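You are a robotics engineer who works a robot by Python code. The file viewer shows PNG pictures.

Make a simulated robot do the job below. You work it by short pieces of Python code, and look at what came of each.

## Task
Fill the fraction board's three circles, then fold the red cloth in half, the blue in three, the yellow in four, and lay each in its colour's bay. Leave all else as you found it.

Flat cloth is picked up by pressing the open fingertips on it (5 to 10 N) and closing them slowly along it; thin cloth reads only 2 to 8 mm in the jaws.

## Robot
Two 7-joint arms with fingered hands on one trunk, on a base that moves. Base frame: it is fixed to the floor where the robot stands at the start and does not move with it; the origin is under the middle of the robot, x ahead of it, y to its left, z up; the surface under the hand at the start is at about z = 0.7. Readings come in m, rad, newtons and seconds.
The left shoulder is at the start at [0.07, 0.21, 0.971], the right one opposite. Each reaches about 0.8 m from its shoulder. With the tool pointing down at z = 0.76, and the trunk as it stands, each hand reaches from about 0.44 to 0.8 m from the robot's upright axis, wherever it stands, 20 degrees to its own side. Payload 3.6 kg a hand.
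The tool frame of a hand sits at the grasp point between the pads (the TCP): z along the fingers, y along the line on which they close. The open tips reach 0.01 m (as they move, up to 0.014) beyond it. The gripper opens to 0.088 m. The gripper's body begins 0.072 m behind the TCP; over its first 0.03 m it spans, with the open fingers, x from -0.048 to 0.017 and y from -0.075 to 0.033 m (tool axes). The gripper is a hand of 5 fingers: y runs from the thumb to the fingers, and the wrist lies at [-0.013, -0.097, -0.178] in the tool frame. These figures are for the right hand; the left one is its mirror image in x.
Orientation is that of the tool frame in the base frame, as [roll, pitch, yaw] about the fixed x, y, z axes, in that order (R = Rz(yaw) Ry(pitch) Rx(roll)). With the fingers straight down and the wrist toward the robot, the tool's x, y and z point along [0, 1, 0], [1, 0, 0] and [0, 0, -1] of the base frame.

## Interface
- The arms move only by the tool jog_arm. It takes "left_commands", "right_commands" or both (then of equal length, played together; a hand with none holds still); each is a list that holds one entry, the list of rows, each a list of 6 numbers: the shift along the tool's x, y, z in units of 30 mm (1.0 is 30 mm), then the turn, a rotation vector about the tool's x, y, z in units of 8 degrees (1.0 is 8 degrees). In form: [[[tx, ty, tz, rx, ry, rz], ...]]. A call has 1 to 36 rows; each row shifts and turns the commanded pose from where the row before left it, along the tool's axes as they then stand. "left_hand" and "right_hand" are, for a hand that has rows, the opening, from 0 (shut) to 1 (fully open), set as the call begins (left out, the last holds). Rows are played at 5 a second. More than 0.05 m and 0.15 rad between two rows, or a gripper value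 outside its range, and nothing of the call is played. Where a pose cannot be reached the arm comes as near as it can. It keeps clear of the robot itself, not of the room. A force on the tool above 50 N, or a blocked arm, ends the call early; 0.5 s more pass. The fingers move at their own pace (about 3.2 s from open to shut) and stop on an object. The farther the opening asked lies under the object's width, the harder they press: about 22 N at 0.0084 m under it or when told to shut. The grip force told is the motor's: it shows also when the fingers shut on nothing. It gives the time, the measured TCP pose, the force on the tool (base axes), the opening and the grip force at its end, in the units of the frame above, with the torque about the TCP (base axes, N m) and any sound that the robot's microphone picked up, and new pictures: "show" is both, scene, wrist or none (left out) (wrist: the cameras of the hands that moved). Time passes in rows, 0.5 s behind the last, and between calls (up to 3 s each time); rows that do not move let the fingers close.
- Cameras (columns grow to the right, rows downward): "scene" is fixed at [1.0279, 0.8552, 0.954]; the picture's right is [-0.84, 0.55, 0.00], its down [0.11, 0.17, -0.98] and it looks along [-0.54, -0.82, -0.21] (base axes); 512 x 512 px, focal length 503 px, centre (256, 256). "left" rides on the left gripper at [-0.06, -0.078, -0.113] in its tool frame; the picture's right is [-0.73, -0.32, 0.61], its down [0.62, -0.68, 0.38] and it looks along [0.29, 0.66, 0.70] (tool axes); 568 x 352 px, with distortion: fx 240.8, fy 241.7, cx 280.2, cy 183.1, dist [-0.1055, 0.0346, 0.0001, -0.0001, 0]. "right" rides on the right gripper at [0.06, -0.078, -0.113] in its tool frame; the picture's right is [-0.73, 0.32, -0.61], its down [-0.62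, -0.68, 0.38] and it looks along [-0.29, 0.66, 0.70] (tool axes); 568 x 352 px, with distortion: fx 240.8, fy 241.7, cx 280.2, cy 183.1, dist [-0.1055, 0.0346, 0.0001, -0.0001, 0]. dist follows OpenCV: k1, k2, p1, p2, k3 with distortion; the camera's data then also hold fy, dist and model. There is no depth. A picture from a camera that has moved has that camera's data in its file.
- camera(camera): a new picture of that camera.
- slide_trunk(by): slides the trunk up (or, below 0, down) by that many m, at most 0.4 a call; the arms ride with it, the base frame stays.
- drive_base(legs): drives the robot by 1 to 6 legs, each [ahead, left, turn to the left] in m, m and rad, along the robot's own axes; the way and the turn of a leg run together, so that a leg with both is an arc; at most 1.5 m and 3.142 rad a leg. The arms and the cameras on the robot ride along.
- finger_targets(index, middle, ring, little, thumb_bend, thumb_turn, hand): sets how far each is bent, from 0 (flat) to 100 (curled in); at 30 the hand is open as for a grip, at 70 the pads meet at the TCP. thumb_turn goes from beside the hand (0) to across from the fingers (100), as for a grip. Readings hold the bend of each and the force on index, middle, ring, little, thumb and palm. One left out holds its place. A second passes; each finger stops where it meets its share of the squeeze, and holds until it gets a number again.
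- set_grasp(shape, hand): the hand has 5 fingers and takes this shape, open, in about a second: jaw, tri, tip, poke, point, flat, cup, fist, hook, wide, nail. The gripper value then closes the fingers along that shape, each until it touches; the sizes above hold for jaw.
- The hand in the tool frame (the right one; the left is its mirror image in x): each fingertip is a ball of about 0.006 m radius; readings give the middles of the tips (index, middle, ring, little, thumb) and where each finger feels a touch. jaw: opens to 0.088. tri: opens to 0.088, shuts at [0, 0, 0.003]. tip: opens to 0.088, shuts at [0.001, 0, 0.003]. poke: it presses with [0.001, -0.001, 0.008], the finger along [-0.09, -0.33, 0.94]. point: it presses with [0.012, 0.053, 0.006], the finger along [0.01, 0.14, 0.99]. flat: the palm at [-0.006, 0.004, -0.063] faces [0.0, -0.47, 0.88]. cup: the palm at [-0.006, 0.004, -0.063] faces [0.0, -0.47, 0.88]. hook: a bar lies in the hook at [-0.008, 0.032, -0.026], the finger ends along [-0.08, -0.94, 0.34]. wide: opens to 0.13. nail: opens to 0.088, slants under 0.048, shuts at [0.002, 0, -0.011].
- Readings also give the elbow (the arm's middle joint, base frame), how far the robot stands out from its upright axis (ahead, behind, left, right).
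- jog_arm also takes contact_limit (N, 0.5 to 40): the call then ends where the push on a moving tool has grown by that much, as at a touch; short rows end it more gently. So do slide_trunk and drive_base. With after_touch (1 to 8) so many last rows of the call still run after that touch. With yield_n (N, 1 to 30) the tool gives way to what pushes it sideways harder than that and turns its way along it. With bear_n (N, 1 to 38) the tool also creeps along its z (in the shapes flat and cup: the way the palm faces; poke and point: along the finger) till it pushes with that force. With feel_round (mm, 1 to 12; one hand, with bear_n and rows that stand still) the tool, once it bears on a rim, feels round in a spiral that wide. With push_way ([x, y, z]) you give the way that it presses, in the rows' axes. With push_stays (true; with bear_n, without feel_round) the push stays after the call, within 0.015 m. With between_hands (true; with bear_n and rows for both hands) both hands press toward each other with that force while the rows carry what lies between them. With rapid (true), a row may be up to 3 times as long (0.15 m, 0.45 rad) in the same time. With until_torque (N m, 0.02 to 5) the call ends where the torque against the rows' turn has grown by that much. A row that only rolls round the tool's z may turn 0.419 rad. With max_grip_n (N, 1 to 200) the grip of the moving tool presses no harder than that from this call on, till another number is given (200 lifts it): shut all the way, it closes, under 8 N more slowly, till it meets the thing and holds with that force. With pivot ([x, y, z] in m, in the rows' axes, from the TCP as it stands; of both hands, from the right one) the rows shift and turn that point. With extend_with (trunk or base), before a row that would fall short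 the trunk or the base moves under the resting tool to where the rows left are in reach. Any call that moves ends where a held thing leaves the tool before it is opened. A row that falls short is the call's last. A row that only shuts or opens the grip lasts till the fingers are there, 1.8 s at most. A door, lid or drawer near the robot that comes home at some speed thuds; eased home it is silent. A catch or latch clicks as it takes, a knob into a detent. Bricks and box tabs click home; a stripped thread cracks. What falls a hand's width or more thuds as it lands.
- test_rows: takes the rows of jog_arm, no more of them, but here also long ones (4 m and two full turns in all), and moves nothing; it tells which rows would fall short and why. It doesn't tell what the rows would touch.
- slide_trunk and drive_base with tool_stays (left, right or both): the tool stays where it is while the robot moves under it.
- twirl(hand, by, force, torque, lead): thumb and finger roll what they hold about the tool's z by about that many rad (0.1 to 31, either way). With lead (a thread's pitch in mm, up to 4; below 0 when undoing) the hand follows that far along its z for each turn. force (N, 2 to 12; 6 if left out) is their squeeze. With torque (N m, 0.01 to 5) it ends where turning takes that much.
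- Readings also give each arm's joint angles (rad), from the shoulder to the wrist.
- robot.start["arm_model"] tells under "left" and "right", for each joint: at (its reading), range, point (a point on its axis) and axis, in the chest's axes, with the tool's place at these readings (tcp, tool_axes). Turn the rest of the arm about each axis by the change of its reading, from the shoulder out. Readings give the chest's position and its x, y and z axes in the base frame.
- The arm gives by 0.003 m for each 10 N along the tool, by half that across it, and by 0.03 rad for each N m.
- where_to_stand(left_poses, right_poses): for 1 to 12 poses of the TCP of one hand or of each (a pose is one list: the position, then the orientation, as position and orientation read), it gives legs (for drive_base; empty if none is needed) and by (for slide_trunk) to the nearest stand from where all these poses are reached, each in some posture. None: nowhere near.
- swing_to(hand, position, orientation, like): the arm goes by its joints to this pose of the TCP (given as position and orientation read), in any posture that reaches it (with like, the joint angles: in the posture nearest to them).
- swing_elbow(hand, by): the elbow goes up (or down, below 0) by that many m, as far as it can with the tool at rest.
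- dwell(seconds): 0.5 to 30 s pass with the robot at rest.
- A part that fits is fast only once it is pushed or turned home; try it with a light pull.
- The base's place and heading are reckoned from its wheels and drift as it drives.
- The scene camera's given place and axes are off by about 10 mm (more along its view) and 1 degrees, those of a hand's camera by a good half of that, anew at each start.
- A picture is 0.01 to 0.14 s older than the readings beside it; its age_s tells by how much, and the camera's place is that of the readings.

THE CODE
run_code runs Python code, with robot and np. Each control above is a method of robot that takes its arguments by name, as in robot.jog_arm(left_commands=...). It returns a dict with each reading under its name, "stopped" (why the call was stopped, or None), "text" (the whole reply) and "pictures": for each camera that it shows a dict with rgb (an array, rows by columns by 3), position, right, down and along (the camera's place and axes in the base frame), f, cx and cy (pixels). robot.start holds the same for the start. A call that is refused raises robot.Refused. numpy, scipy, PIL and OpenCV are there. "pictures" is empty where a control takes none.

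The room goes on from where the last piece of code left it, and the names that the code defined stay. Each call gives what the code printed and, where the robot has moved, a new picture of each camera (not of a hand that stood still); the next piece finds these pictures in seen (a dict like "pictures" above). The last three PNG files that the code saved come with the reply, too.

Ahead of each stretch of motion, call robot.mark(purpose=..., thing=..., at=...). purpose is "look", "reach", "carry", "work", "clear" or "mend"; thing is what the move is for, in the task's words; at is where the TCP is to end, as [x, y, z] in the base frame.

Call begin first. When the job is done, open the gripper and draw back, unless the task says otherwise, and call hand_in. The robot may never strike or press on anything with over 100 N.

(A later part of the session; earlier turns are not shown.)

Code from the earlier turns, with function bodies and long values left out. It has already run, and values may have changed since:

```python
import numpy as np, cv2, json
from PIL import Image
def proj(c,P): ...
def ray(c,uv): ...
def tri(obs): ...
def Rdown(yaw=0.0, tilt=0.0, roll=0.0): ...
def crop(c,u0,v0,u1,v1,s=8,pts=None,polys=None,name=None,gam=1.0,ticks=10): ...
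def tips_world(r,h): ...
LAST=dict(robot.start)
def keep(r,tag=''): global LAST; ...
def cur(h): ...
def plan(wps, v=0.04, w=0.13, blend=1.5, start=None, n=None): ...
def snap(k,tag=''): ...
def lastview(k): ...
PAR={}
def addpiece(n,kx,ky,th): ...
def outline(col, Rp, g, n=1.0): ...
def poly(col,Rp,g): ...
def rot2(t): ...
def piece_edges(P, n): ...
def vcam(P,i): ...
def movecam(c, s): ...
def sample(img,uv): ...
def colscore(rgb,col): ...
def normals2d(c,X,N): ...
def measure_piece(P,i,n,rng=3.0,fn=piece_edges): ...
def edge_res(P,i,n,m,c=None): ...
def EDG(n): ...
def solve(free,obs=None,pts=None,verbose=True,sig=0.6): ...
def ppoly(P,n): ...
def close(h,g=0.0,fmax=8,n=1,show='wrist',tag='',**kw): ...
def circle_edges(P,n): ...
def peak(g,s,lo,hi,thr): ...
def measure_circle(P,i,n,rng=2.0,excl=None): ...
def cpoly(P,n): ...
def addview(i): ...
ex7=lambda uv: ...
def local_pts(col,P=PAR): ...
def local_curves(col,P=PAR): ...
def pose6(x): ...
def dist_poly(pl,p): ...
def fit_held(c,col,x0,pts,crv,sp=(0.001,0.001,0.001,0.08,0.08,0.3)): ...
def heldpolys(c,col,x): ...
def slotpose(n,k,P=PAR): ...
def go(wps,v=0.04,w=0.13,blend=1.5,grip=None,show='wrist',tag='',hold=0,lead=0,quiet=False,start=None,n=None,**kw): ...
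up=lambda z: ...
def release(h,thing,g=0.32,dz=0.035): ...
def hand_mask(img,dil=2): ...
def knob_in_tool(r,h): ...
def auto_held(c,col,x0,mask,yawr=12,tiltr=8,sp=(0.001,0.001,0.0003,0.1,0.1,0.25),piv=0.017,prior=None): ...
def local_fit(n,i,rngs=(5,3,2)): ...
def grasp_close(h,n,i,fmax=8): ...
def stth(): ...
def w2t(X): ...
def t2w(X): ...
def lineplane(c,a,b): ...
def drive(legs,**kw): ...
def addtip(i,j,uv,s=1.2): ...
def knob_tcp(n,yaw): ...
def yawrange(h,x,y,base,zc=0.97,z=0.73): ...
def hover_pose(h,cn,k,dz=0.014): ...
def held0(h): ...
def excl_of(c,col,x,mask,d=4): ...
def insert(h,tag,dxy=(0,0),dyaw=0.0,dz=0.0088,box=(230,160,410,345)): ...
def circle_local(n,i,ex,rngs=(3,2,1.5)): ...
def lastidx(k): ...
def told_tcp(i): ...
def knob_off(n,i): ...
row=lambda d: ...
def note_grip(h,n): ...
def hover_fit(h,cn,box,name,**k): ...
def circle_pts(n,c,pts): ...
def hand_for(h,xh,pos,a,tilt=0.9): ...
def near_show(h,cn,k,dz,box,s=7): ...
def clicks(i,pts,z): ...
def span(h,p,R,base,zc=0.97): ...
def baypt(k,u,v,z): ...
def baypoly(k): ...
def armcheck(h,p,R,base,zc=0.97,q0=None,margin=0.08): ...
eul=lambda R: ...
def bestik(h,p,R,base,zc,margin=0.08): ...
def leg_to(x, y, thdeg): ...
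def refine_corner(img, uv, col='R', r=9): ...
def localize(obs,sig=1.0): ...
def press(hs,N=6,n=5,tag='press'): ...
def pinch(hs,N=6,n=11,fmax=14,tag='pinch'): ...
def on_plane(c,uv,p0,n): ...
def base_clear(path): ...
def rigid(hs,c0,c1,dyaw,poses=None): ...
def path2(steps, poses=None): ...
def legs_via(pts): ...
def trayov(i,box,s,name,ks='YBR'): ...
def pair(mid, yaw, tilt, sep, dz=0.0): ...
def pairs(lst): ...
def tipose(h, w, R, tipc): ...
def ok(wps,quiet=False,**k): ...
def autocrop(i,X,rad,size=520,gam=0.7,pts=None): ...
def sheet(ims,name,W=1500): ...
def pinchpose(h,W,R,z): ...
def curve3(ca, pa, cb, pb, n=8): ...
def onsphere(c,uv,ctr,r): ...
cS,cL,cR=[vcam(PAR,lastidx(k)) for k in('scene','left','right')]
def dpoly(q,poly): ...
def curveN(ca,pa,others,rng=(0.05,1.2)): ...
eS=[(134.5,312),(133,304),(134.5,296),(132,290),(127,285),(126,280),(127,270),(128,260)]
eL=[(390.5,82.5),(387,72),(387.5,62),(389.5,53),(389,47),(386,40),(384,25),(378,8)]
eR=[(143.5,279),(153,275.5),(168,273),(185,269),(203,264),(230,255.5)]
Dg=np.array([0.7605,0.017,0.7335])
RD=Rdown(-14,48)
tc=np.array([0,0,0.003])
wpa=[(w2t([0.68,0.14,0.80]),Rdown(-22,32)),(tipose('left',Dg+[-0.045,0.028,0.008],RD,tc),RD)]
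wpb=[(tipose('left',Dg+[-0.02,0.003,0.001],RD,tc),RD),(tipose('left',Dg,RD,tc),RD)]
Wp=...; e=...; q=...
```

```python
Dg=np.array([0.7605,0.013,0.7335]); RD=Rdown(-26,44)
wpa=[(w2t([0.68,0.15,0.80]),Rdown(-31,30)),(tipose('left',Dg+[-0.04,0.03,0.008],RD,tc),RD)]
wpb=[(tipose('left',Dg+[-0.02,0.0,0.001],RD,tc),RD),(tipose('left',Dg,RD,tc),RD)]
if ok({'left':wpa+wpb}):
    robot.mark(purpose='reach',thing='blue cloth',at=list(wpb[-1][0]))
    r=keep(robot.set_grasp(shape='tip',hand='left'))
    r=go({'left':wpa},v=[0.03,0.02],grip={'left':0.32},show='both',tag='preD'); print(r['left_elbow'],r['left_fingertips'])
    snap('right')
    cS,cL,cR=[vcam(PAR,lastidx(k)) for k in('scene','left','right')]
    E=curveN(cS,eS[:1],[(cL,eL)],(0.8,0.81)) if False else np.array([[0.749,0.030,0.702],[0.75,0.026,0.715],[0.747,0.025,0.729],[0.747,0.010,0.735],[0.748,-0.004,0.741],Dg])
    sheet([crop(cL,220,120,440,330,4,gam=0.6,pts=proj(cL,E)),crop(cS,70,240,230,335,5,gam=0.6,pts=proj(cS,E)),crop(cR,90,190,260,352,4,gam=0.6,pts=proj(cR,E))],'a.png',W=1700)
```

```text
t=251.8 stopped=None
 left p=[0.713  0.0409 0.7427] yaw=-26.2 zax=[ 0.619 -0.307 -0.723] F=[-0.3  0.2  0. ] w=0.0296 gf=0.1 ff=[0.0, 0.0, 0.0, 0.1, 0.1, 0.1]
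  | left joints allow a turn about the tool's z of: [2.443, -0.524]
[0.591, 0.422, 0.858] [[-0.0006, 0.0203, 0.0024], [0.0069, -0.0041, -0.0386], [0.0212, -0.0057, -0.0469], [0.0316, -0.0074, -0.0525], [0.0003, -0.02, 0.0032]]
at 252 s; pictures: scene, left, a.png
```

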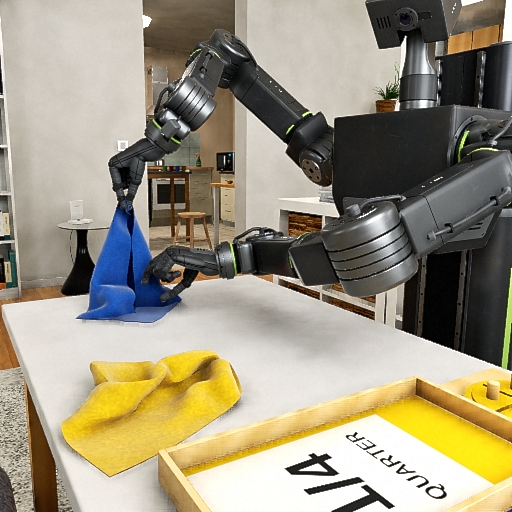

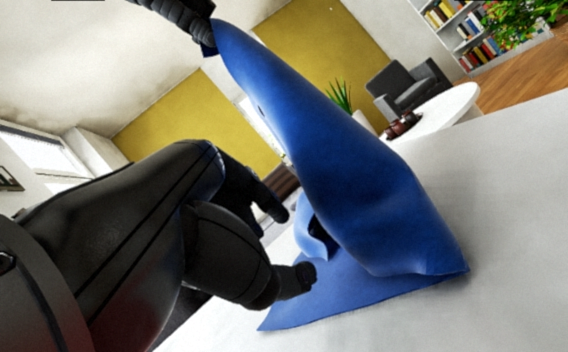

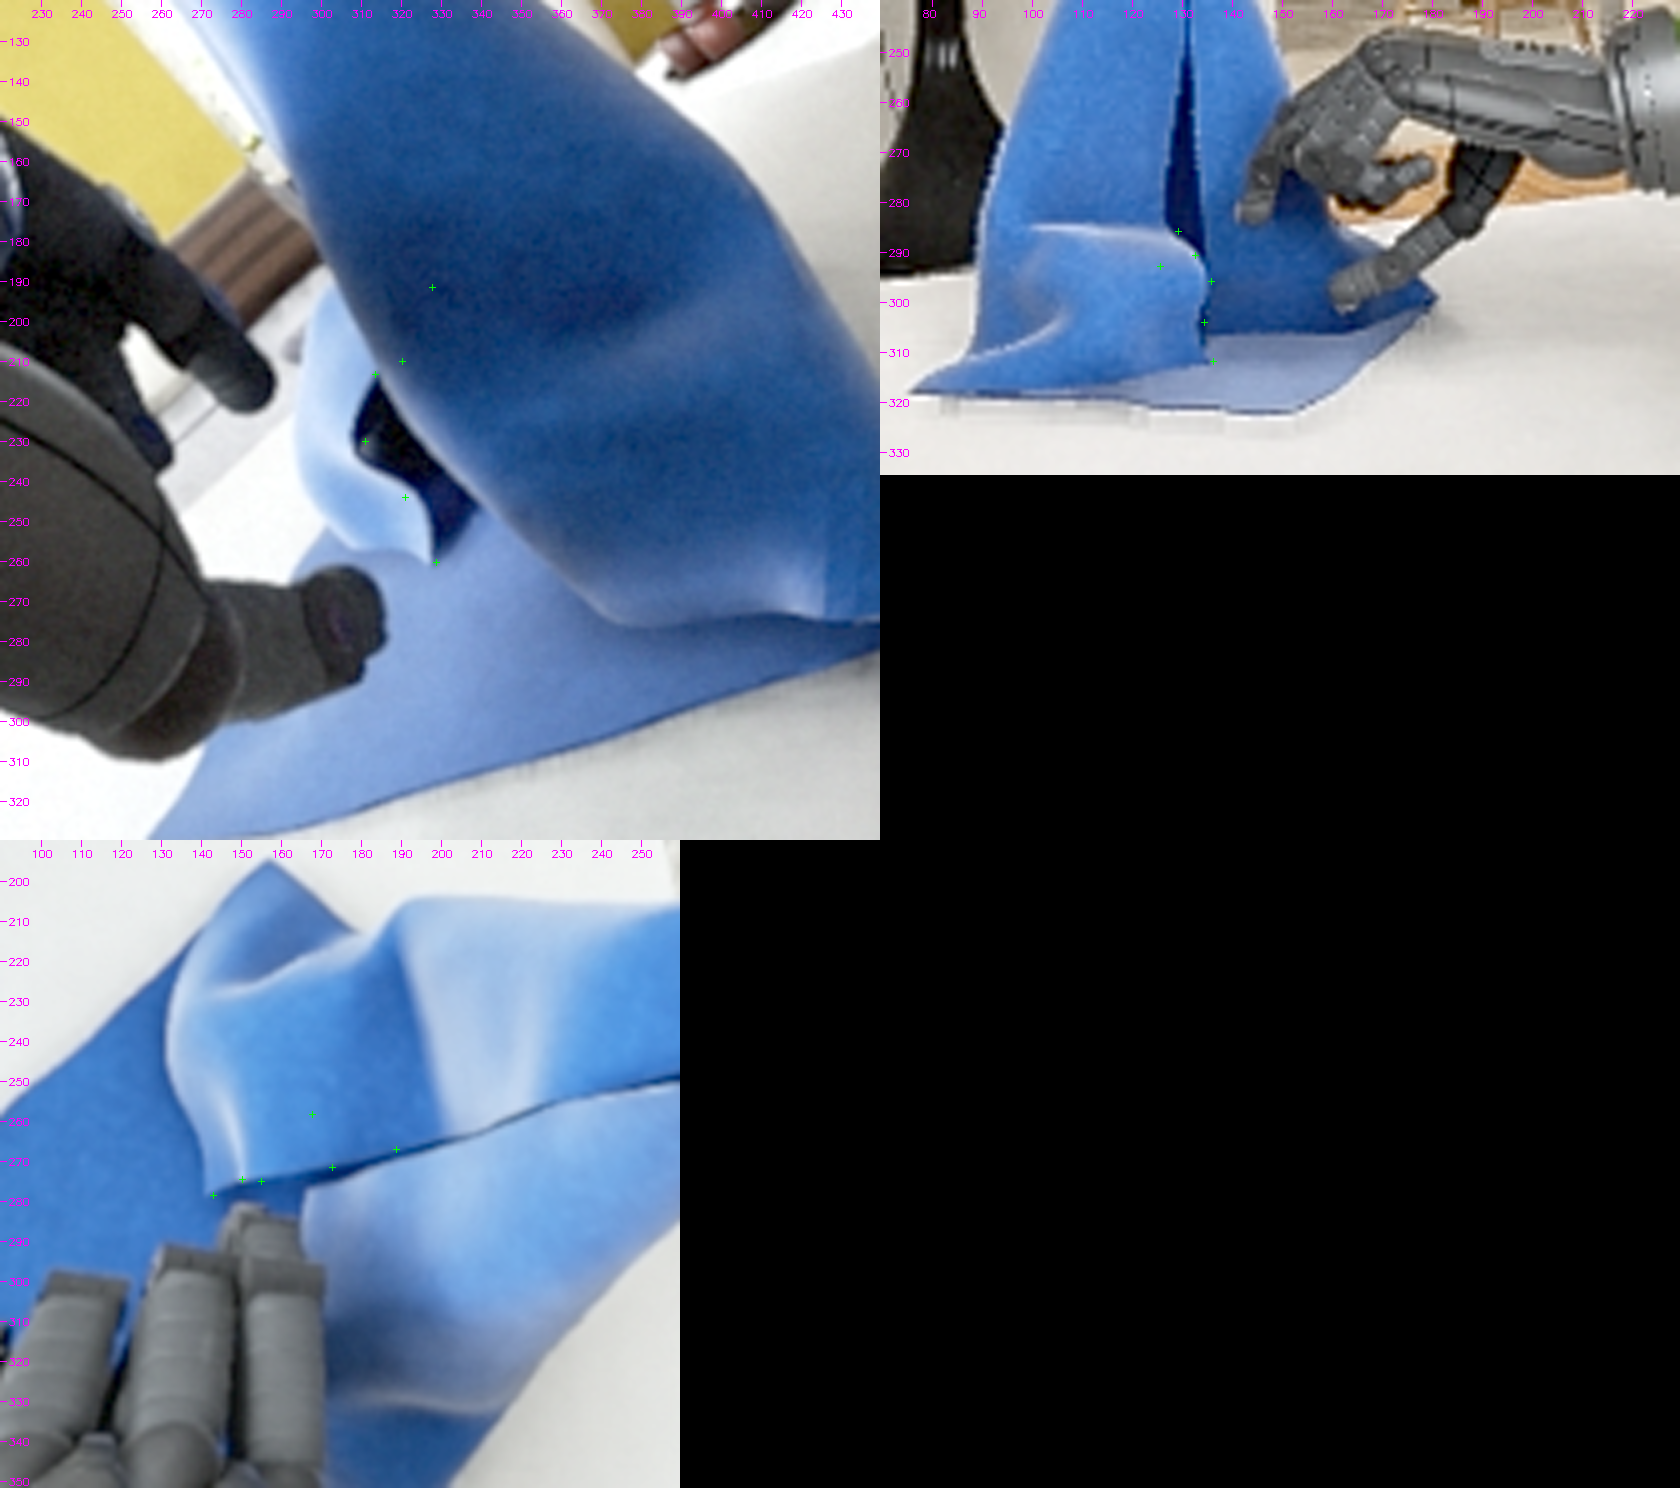

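```python
wp={'left':[(tipose('left',w,RD,tc),RD) for w in ([0.742,0.028,0.737],[0.748,0.012,0.734],[0.762,0.011,0.7335])]}
if ok(wp,v=0.007,blend=1.0):
    r=go(wp,v=0.007,blend=1.0,show='both',tag='atD'); print(t2w(tips_world(r,'left')[0]),t2w(tips_world(r,'left')[4]))
    snap('right'); cS,cL,cR=[vcam(PAR,lastidx(k)) for k in('scene','left','right')]
    sheet([crop(cL,220,150,400,330,4,gam=0.6),crop(cS,70,240,200,335,6,gam=0.6),crop(cR,90,190,260,352,4,gam=0.6)],'a.png',W=1700)
```

```text
t=254.3 stopped=None
 left p=[0.7551 0.0092 0.7361] yaw=-25.8 zax=[ 0.628 -0.3   -0.718] F=[ 0.   0.2 -0.4] w=0.0296 gf=0.1 ff=[0.0, 0.0, 0.1, 0.0, 0.1, 0.1]
  | left joints allow a turn about the tool's z of: [2.094, -0.524]
[0.7744 0.004  0.7485] [0.7493 0.0173 0.7199]
at 254 s; pictures: scene, left, a.png
```

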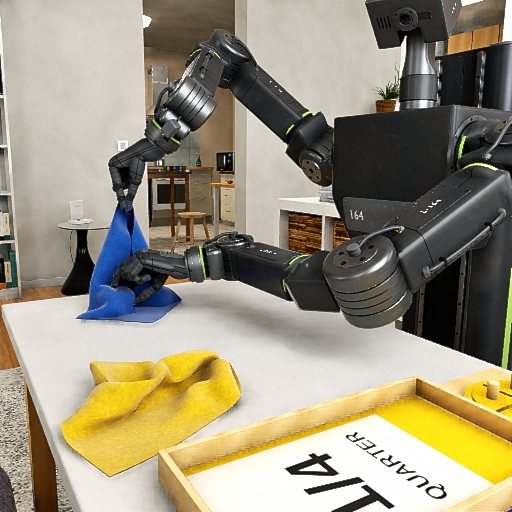

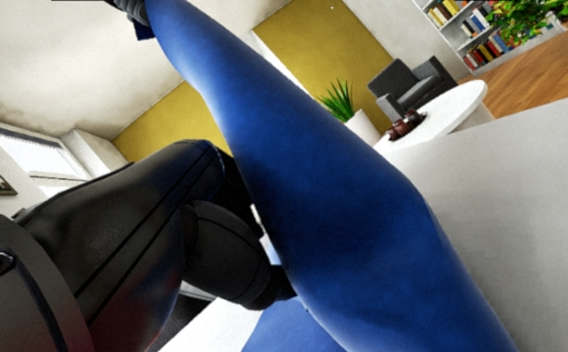

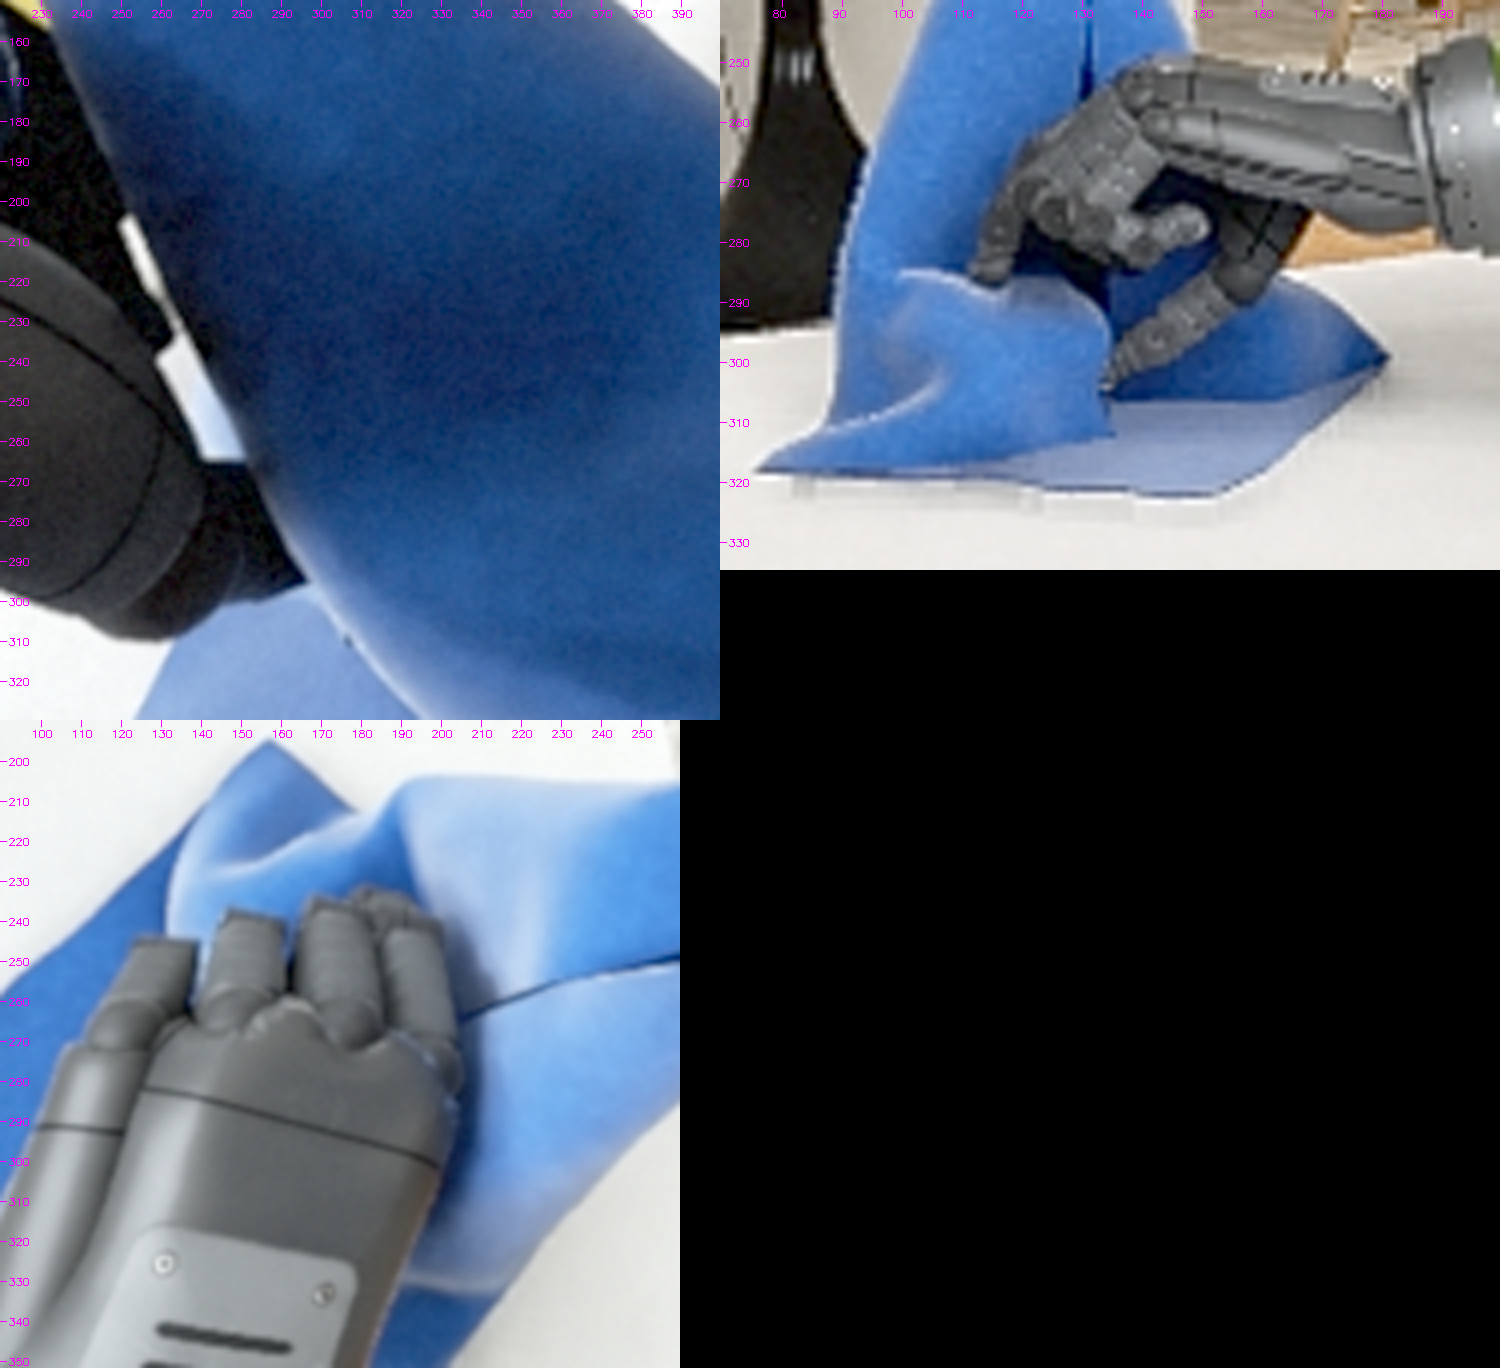

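```python
p,R=cur('left')
r=go({'left':[(p+[0.002,0.005,-0.001],R)]},v=0.0015,blend=1.0,hold=3,grip={'left':0.0},max_grip_n=12,show=None,tag='nipD'); print(r['left_fingertips'])
p,R=cur('left'); robot.mark(purpose='work',thing='blue cloth',at=list(p+[0,0.08,0.07]))
wp={'left':[(p+[0.0,0.02,0.02],Rdown(-26,42)),(p+[0.0,0.085,0.075],Rdown(-24,32))]}
if ok(wp,v=0.012):
    r=go(wp,v=0.012,show='both',tag='liftD'); print(r['left_fingertips'])
    snap('right'); cS,cL,cR=[vcam(PAR,lastidx(k)) for k in('scene','left','right')]
    sheet([crop(cS,60,180,230,340,5,gam=0.6),crop(cL,220,150,400,330,4,gam=0.6)],'a.png',W=1700); Image.fromarray(cR['rgb']).save('b.png')
```

```text
t=257.6 stopped=None
 left p=[0.7572 0.0137 0.7343] yaw=-25.7 zax=[ 0.63  -0.299 -0.717] F=[-0.2 -0.1  0.2] w=0.0000 gf=12.2 ff=[0.0, 0.0, 0.0, 0.0, 0.0, 0.1]
  | left joints allow a turn about the tool's z of: [2.094, -0.524]
[[-0.0027, 0.0038, 0.0043], [0.0074, -0.0023, -0.0485], [0.0206, -0.0043, -0.0549], [0.0316, -0.0043, -0.0589], [0.0021, -0.0055, 0.0026]]
t=260.4 stopped=None
 left p=[0.7575 0.0988 0.81  ] yaw=-24.2 zax=[ 0.482 -0.217 -0.849] F=[ 0.  -0.5 -0.3] w=0.0000 gf=12.2 ff=[0.0, 0.0, 0.1, 0.0, 0.0, 0.0]
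  | left joints allow a turn about the tool's z of: [1.047, 0.0]
[[-0.0015, 0.0032, 0.0029], [0.0074, -0.0023, -0.0485], [0.0206, -0.0043, -0.0549], [0.0316, -0.0043, -0.0589], [0.0038, -0.0022, 0.0015]]
at 260 s; pictures: scene, left, a.png, b.png
```

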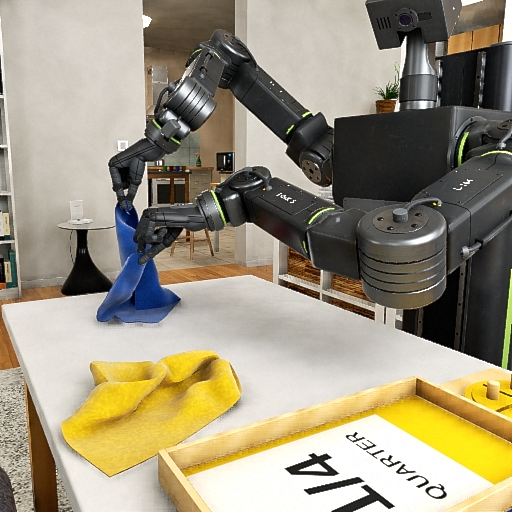

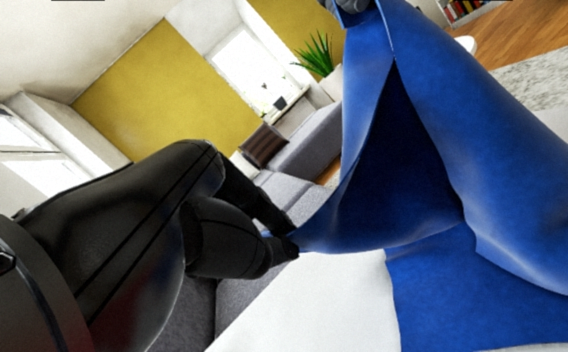

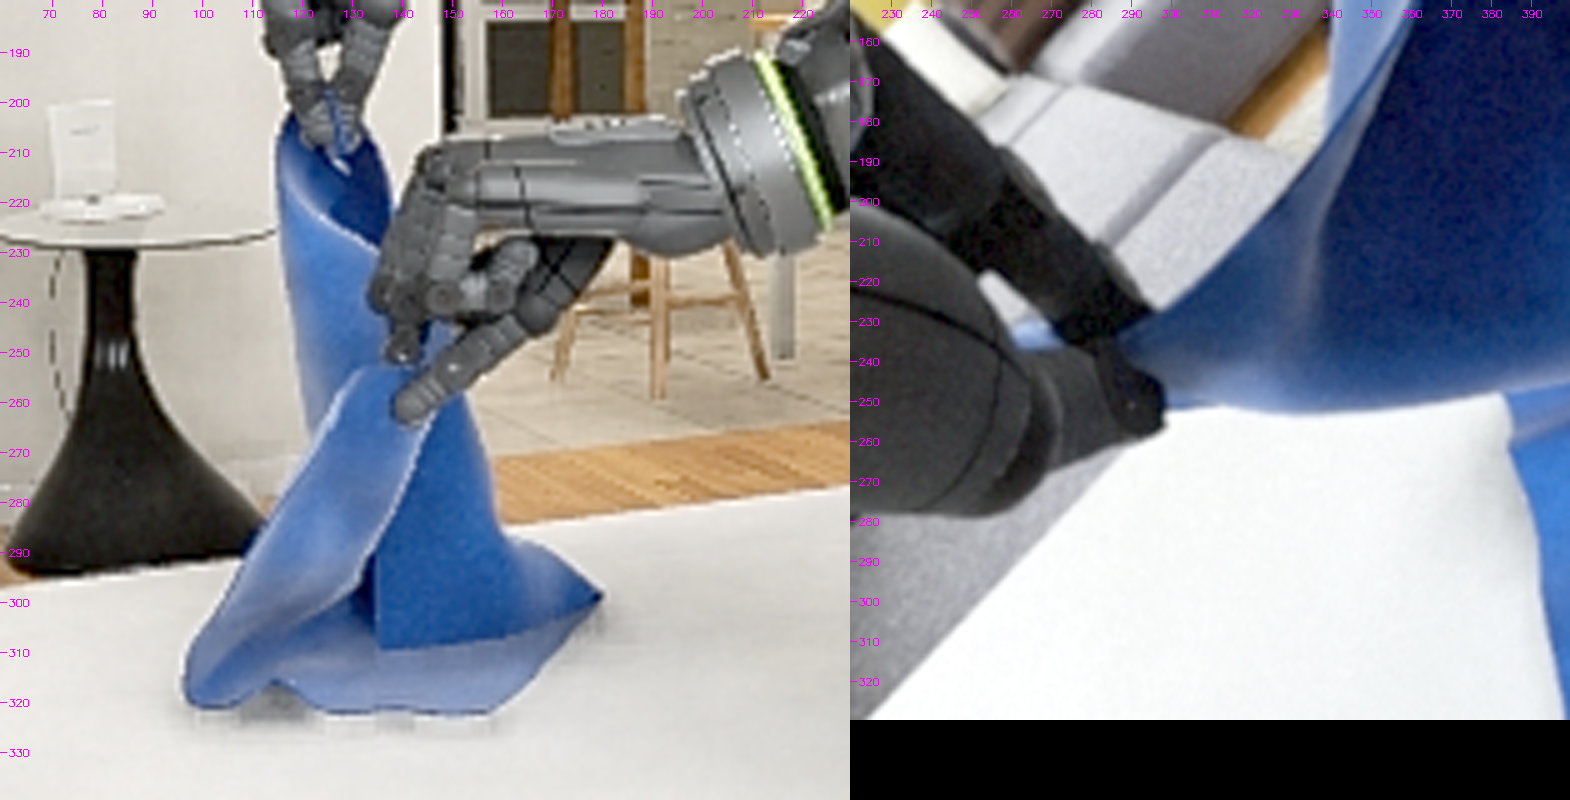

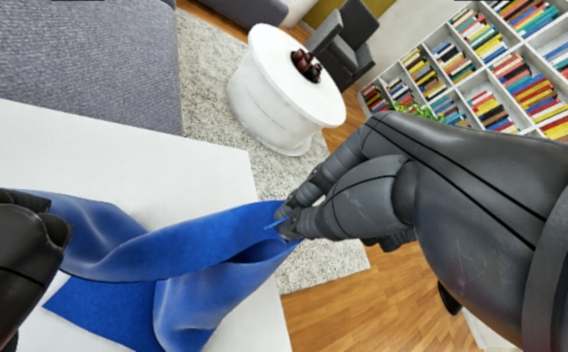

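```python
wp={'left':[(w2t([0.762,0.16,0.89]),Rdown(-20,22,-6)),(w2t([0.765,0.225,0.99]),Rdown(-10,12,-14))],
    'right':[(w2t([0.752,0.005,0.93]),Rdown(-12,8)),(w2t([0.765,0.045,0.99]),Rdown(18,12))]}
robot.mark(purpose='work',thing='blue cloth',at=list(wp['left'][-1][0]))
if ok(wp,v=0.018):
    r=go(wp,v=0.018,hold=2,show='both',tag='hang2'); print(r['left_fingertips'],r['right_fingertips'])
```

```text
t=263.9 stopped=None
 left p=[0.7599 0.2224 0.9899] yaw=-13.1 zax=[ 0.155 -0.277 -0.948] F=[ 0.4 -4.1 -0.5] w=0.0000 gf=12.3 ff=[0.0, 0.1, 0.0, 0.1, 0.0, 0.0]
 right p=[0.7605 0.0441 0.9899] yaw=17.9 zax=[ 0.2    0.063 -0.978] F=[-0.9  4.1 -0.8] w=0.0000 gf=12.0 ff=[0.1, 0.1, 0.0, 0.0, 0.1, 0.1]
  | left joints allow a turn about the tool's z of: [1.92, -1.571]
  | right joints allow a turn about the tool's z of: [1.571, -1.571]
[[-0.0015, 0.0032, 0.0029], [0.0074, -0.0023, -0.0485], [0.0206, -0.0043, -0.0549], [0.0316, -0.0043, -0.0589], [0.0038, -0.0022, 0.0015]] [[0.0024, 0.0, 0.0022], [-0.0084, -0.0027, -0.0486], [-0.0209, -0.0034, -0.0552], [-0.0311, -0.0046, -0.0596], [-0.007, -0.0012, 0.0019]]
at 264 s; pictures: scene, right, left
```

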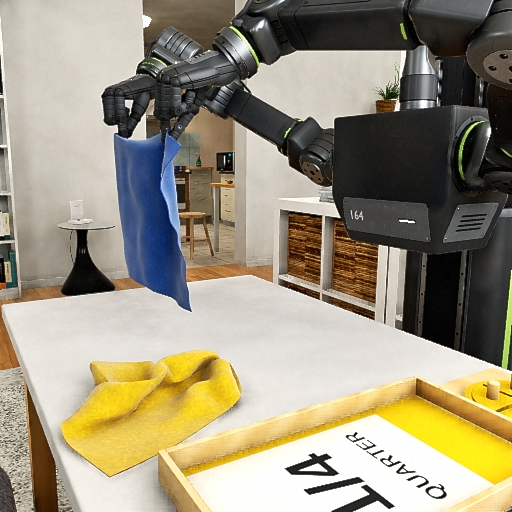

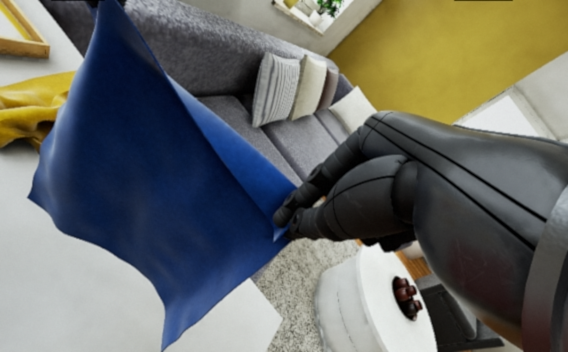

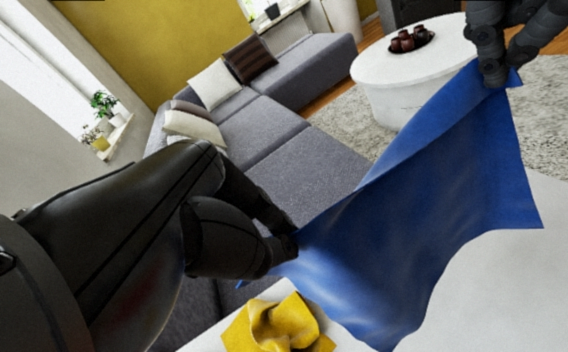

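```python
pl_,Rl_=cur('left'); pr,Rr=cur('right')
r=go({'left':[(pl_+[0,-0.003,0],Rl_)],'right':[(pr+[0,0.003,0],Rr)]},v=0.003,blend=1.0,show='both',tag='hang2b'); print(r['left_fingertips'][0],r['left_fingertips'][4],r['right_fingertips'][0],r['right_fingertips'][4])
cS,cL,cR=[vcam(PAR,lastidx(k)) for k in('scene','left','right')]
crop(cS,95,105,215,320,5,gam=0.6,name='a.png'); crop(cL,220,30,568,352,3,gam=0.5,name='b.png',ticks=20); crop(cR,10,0,330,352,3,gam=0.5,name='c.png',ticks=20);
```

```text
t=267.5 stopped=None
 left p=[0.7601 0.2199 0.9897] yaw=-13.1 zax=[ 0.155 -0.276 -0.949] F=[ 0.3 -0.6 -0.3] w=0.0000 gf=11.9 ff=[0.0, 0.1, 0.0, 0.1, 0.1, 0.1]
 right p=[0.7606 0.0462 0.9896] yaw=17.7 zax=[ 0.199  0.06  -0.978] F=[-1.1  1.2 -1. ] w=0.0000 gf=12.4 ff=[0.0, 0.1, 0.0, 0.1, 0.0, 0.0]
  | left joints allow a turn about the tool's z of: [1.92, -1.571]
  | right joints allow a turn about the tool's z of: [1.571, -1.571]
[-0.0015, 0.0032, 0.0029] [0.0038, -0.0022, 0.0015] [0.0033, -0.0014, 0.0023] [-0.007, -0.0012, 0.0019]
at 268 s; pictures: scene, a.png, b.png, c.png
```

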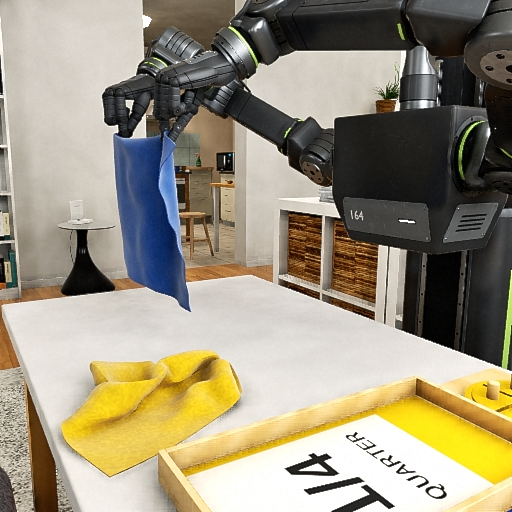

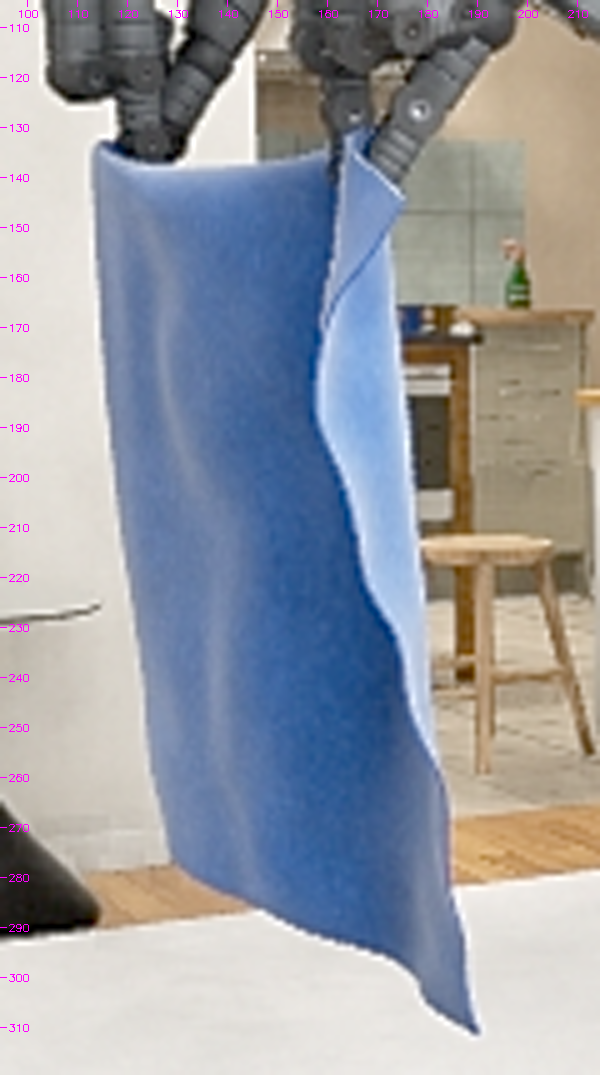

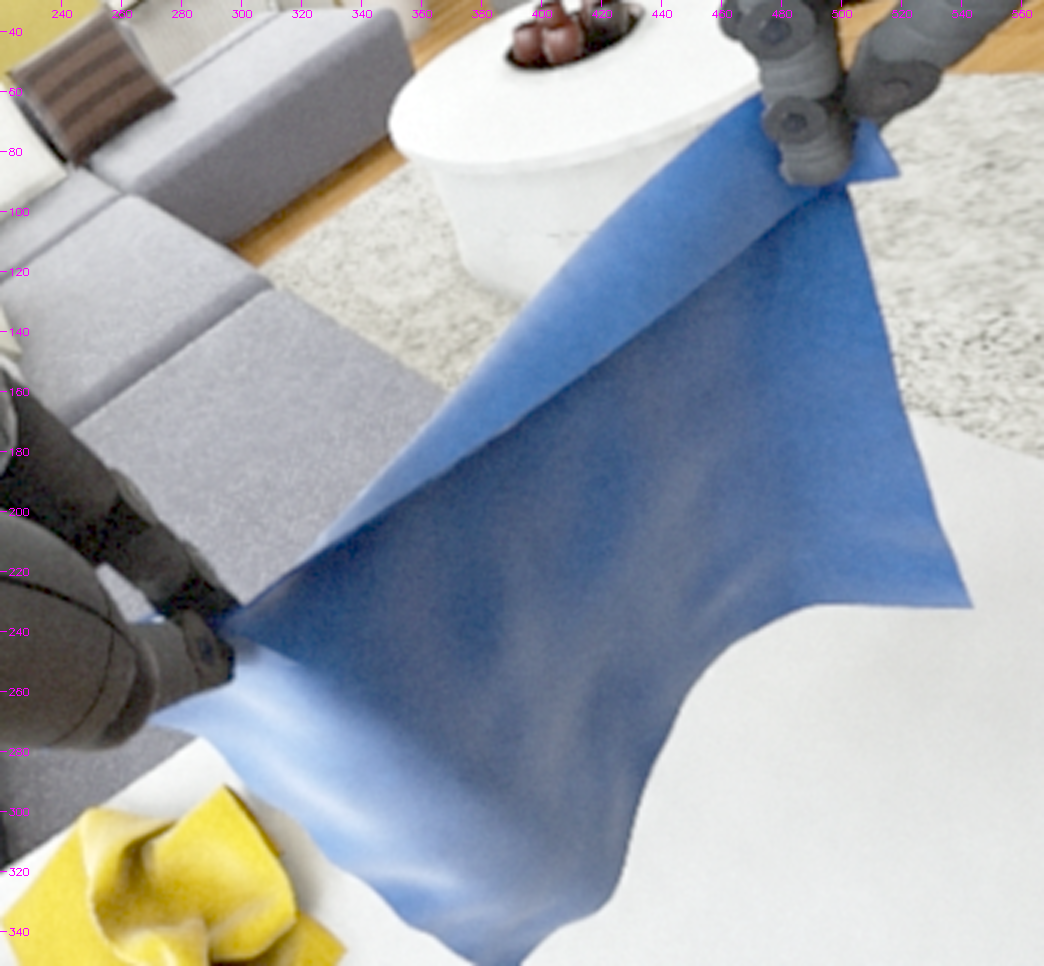

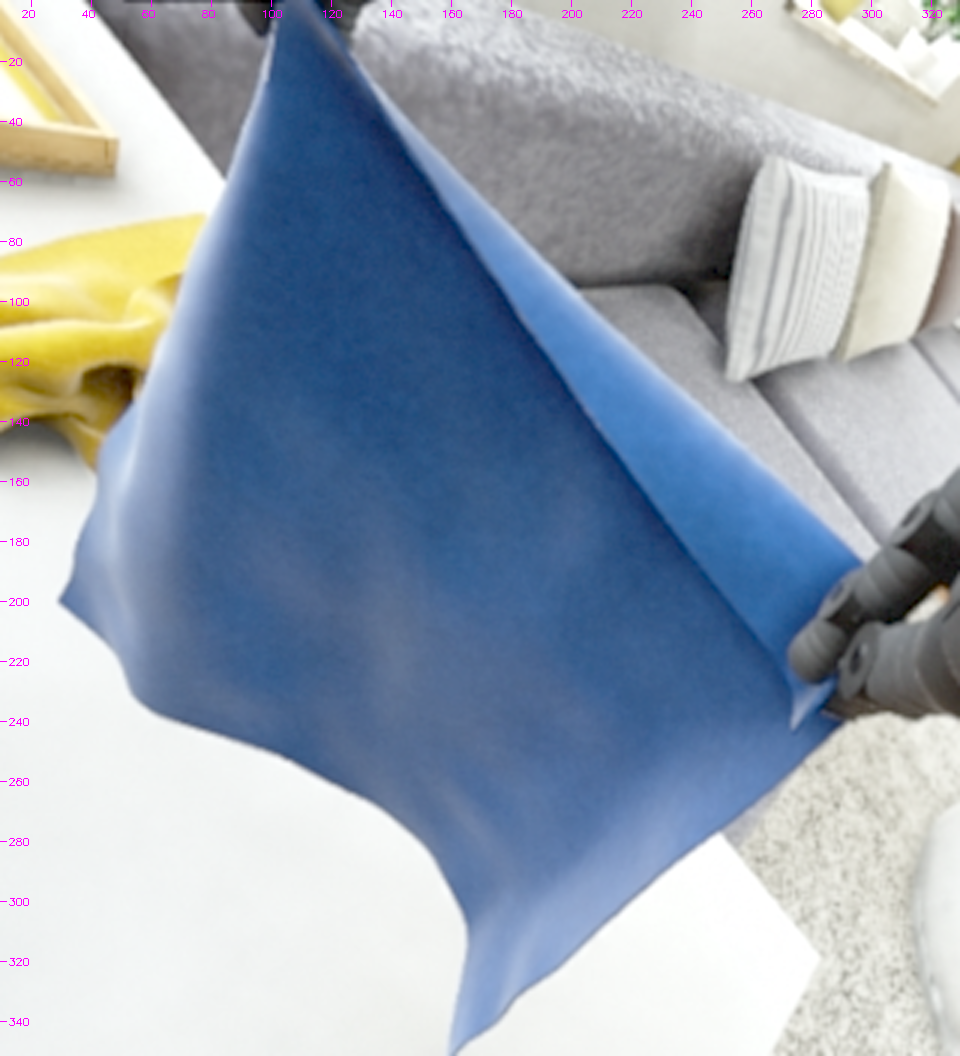

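```python
for n,o in {'botL':[(cS,(190,311)),(cR,(30,200))],'botR':[(cL,(543,231.5)),(cR,(159.5,352))],'tipR':[(cL,(519,87.5)),(cR,(273.5,242))],'bot mid':[(cS,(129,277)),(cL,(470,240))]}.items(): print(n,*tri(o))
for h in('left','right'): print(h,t2w(tips_world(LAST,h)[0]),t2w(tips_world(LAST,h)[4]))
bR=[(30,200),(48,218),(57,235),(80,243),(110,255),(140,269),(155,286),(165,310),(163,332),(159.5,352)]
bL=[(388,353),(405,338),(422,330),(432,303),(445,268),(457,249),(480,234),(500,231),(543,231.5)]
print(curveN(cR,bR,[(cL,bL)],(0.3,0.5)))
print('corner D'); 
for t in (0.6,0.62,0.64): print(np.asarray(cS['position'])+t*ray(cS,(175,144))[0])
```

```text
botL [0.7396 0.2262 0.7519] [array([0.7, 0. ]), array([ 1.3, -0. ])]
botR [0.7262 0.0164 0.8029] [array([-0.5, -0.4]), array([-0.5,  0.4])]
tipR [0.7534 0.0454 0.9818] [array([-0.2, -0.3]), array([-0.3,  0.2])]
bot mid [0.7703 0.0561 0.7719] [array([-1.2, -0.5]), array([0.8, 1.6])]
left [0.7678 0.2196 0.988 ] [0.7635 0.2259 0.9869]
right [0.7636 0.0516 0.987 ] [0.7669 0.0418 0.9875]
[[0.7358 0.2212 0.7633 1.9208]
 [0.7291 0.1824 0.7958 0.0024]
 [0.7541 0.1977 0.6897 0.003 ]
 [0.7439 0.1524 0.7718 0.035 ]
 [0.7565 0.1231 0.7792 0.0269]
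 [0.7652 0.0904 0.7942 0.0248]
 [0.7642 0.0661 0.7982 0.7954]
 [0.7623 0.0384 0.7817 0.0046]
 [0.7433 0.025  0.792  0.0355]
 [0.7294 0.0142 0.7925 1.4388]]
corner D
[0.7906 0.2961 0.9764]
[0.7824 0.2778 0.9772]
[0.7742 0.2596 0.9779]
at 268 s; pictures: none, as the robot has not moved
```

```python
pl_,Rl_=cur('left'); pr,Rr=cur('right')
wp={'left':[(pl_+[0,-0.003,0.015],Rdown(-10,10,-14))],'right':[(pr+[0,0.003,-0.025],Rdown(42,0))]}
robot.mark(purpose='work',thing='blue cloth',at=list(wp['right'][-1][0]))
if ok(wp,v=0.01,w=0.09):
    r=go(wp,v=0.01,w=0.09,hold=2,show='both',tag='hang3'); print(r['right_fingertips'][0],r['right_fingertips'][4])
    cS,cL,cR=[vcam(PAR,lastidx(k)) for k in('scene','left','right')]
    crop(cS,95,95,215,320,4,gam=0.6,name='a.png'); crop(cL,220,30,568,352,3,gam=0.5,name='b.png',ticks=20); crop(cR,0,0,330,352,3,gam=0.5,name='c.png',ticks=20);
```

```text
t=269.5 stopped=None
 left p=[0.7602 0.2163 1.0047] yaw=-12.7 zax=[ 0.13  -0.266 -0.955] F=[-0.1 -2.4 -1.7] w=0.0000 gf=11.9 ff=[0.0, 0.0, 0.0, 0.0, 0.1, 0.0]
 right p=[0.7605 0.049  0.965 ] yaw=42.0 zax=[-0.002  0.001 -1.   ] F=[-1.1  3.2  0.6] w=0.0000 gf=11.8 ff=[0.0, 0.0, 0.0, 0.0, 0.1, 0.0]
  | left joints allow a turn about the tool's z of: [1.92, -1.396]
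  | right joints allow a turn about the tool's z of: [1.92, -0.873]
[0.0031, -0.0021, 0.0019] [-0.0071, 0.0005, 0.0019]
at 270 s; pictures: scene, right, left, a.png, b.png, c.png
```

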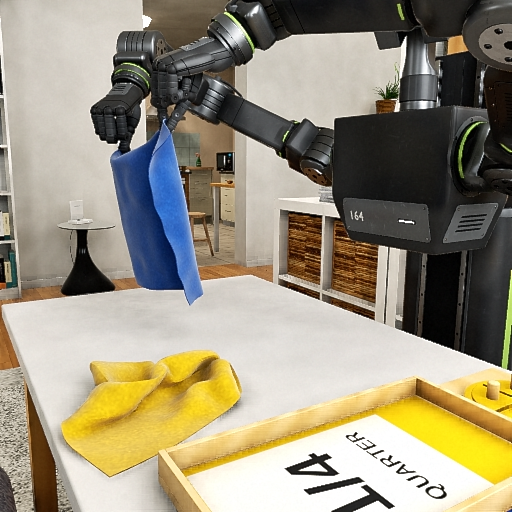

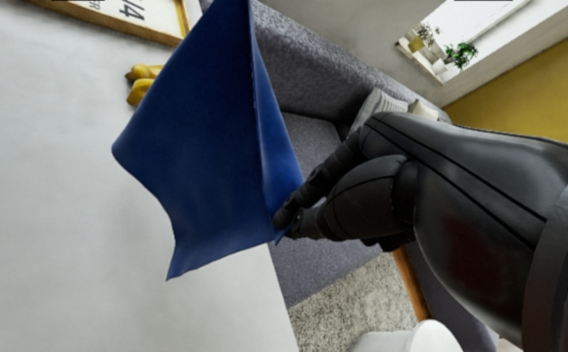

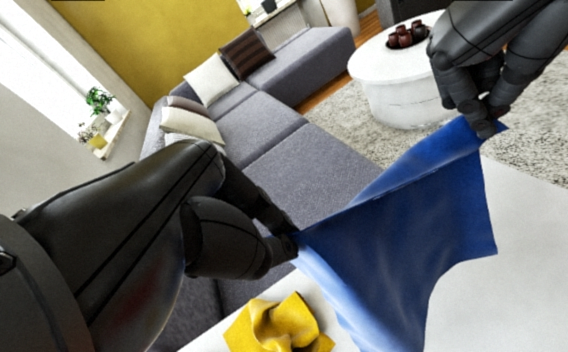

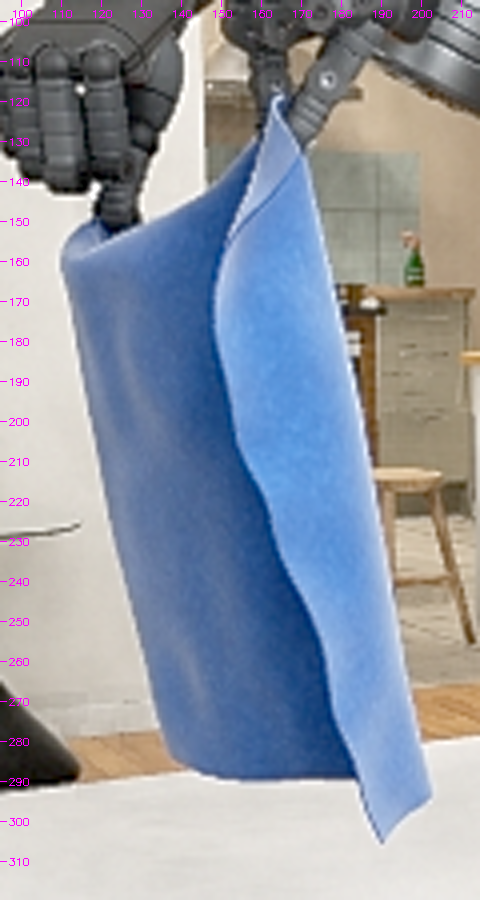

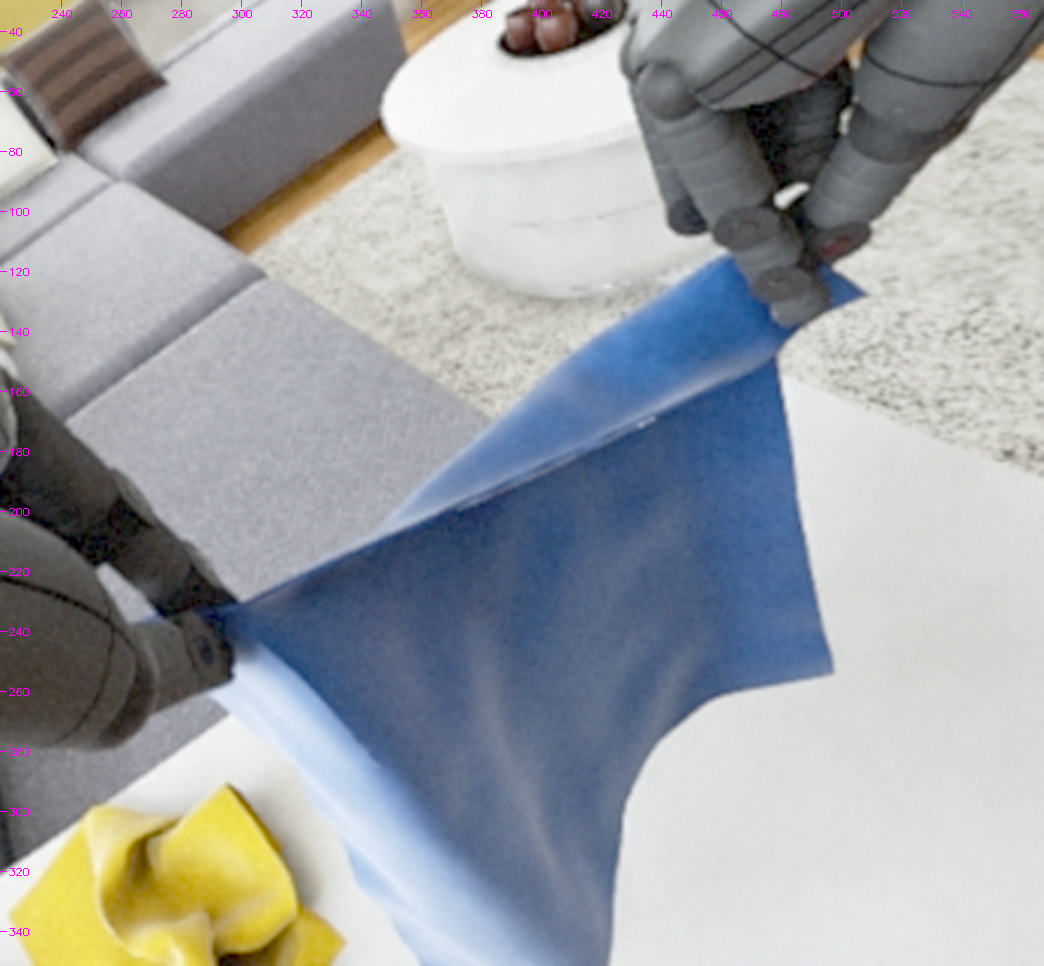

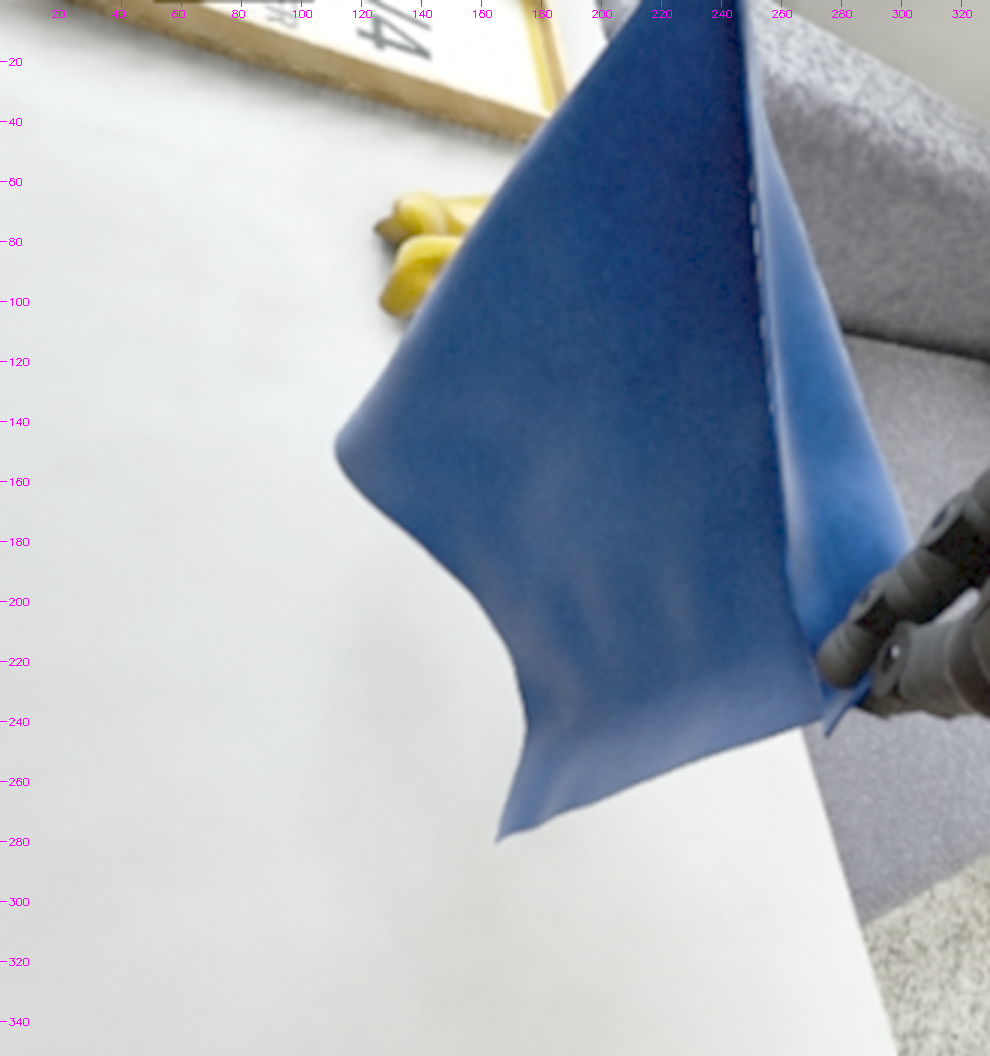

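```python
def two(mid,dy,dz,RL,RR):
    m=np.array(mid,float); return (w2t(m+[0,dy/2,dz/2]),RL),(w2t(m-[0,dy/2,dz/2]),RR)
def mk(lst):
    q=[two(*a) for a in lst]; return {'left':[a[0] for a in q],'right':[a[1] for a in q]}
LAY=[([0.88,0.09,0.975],0.169,0.018,Rdown(-12,22,-14),Rdown(28,15)),
     ([0.895,0.09,0.935],0.169,0.018,Rdown(-12,22,-14),Rdown(28,15)),
     ([0.83,0.09,0.905],0.169,0.018,Rdown(-12,18,-12),Rdown(28,8)),
     ([0.73,0.09,0.815],0.169,0.010,Rdown(-14,12,-10),Rdown(28,0)),
     ([0.665,0.09,0.755],0.169,0.0,Rdown(-16,10,-8),Rdown(28,-5)),
     ([0.635,0.09,0.742],0.169,0.0,Rdown(-16,10,-8),Rdown(28,-5))]
wp=mk(LAY); print(ok(wp,v=0.018),len(plan(wp,v=0.018)['left']))
```

```text
True 31
at 270 s; pictures: scene
```

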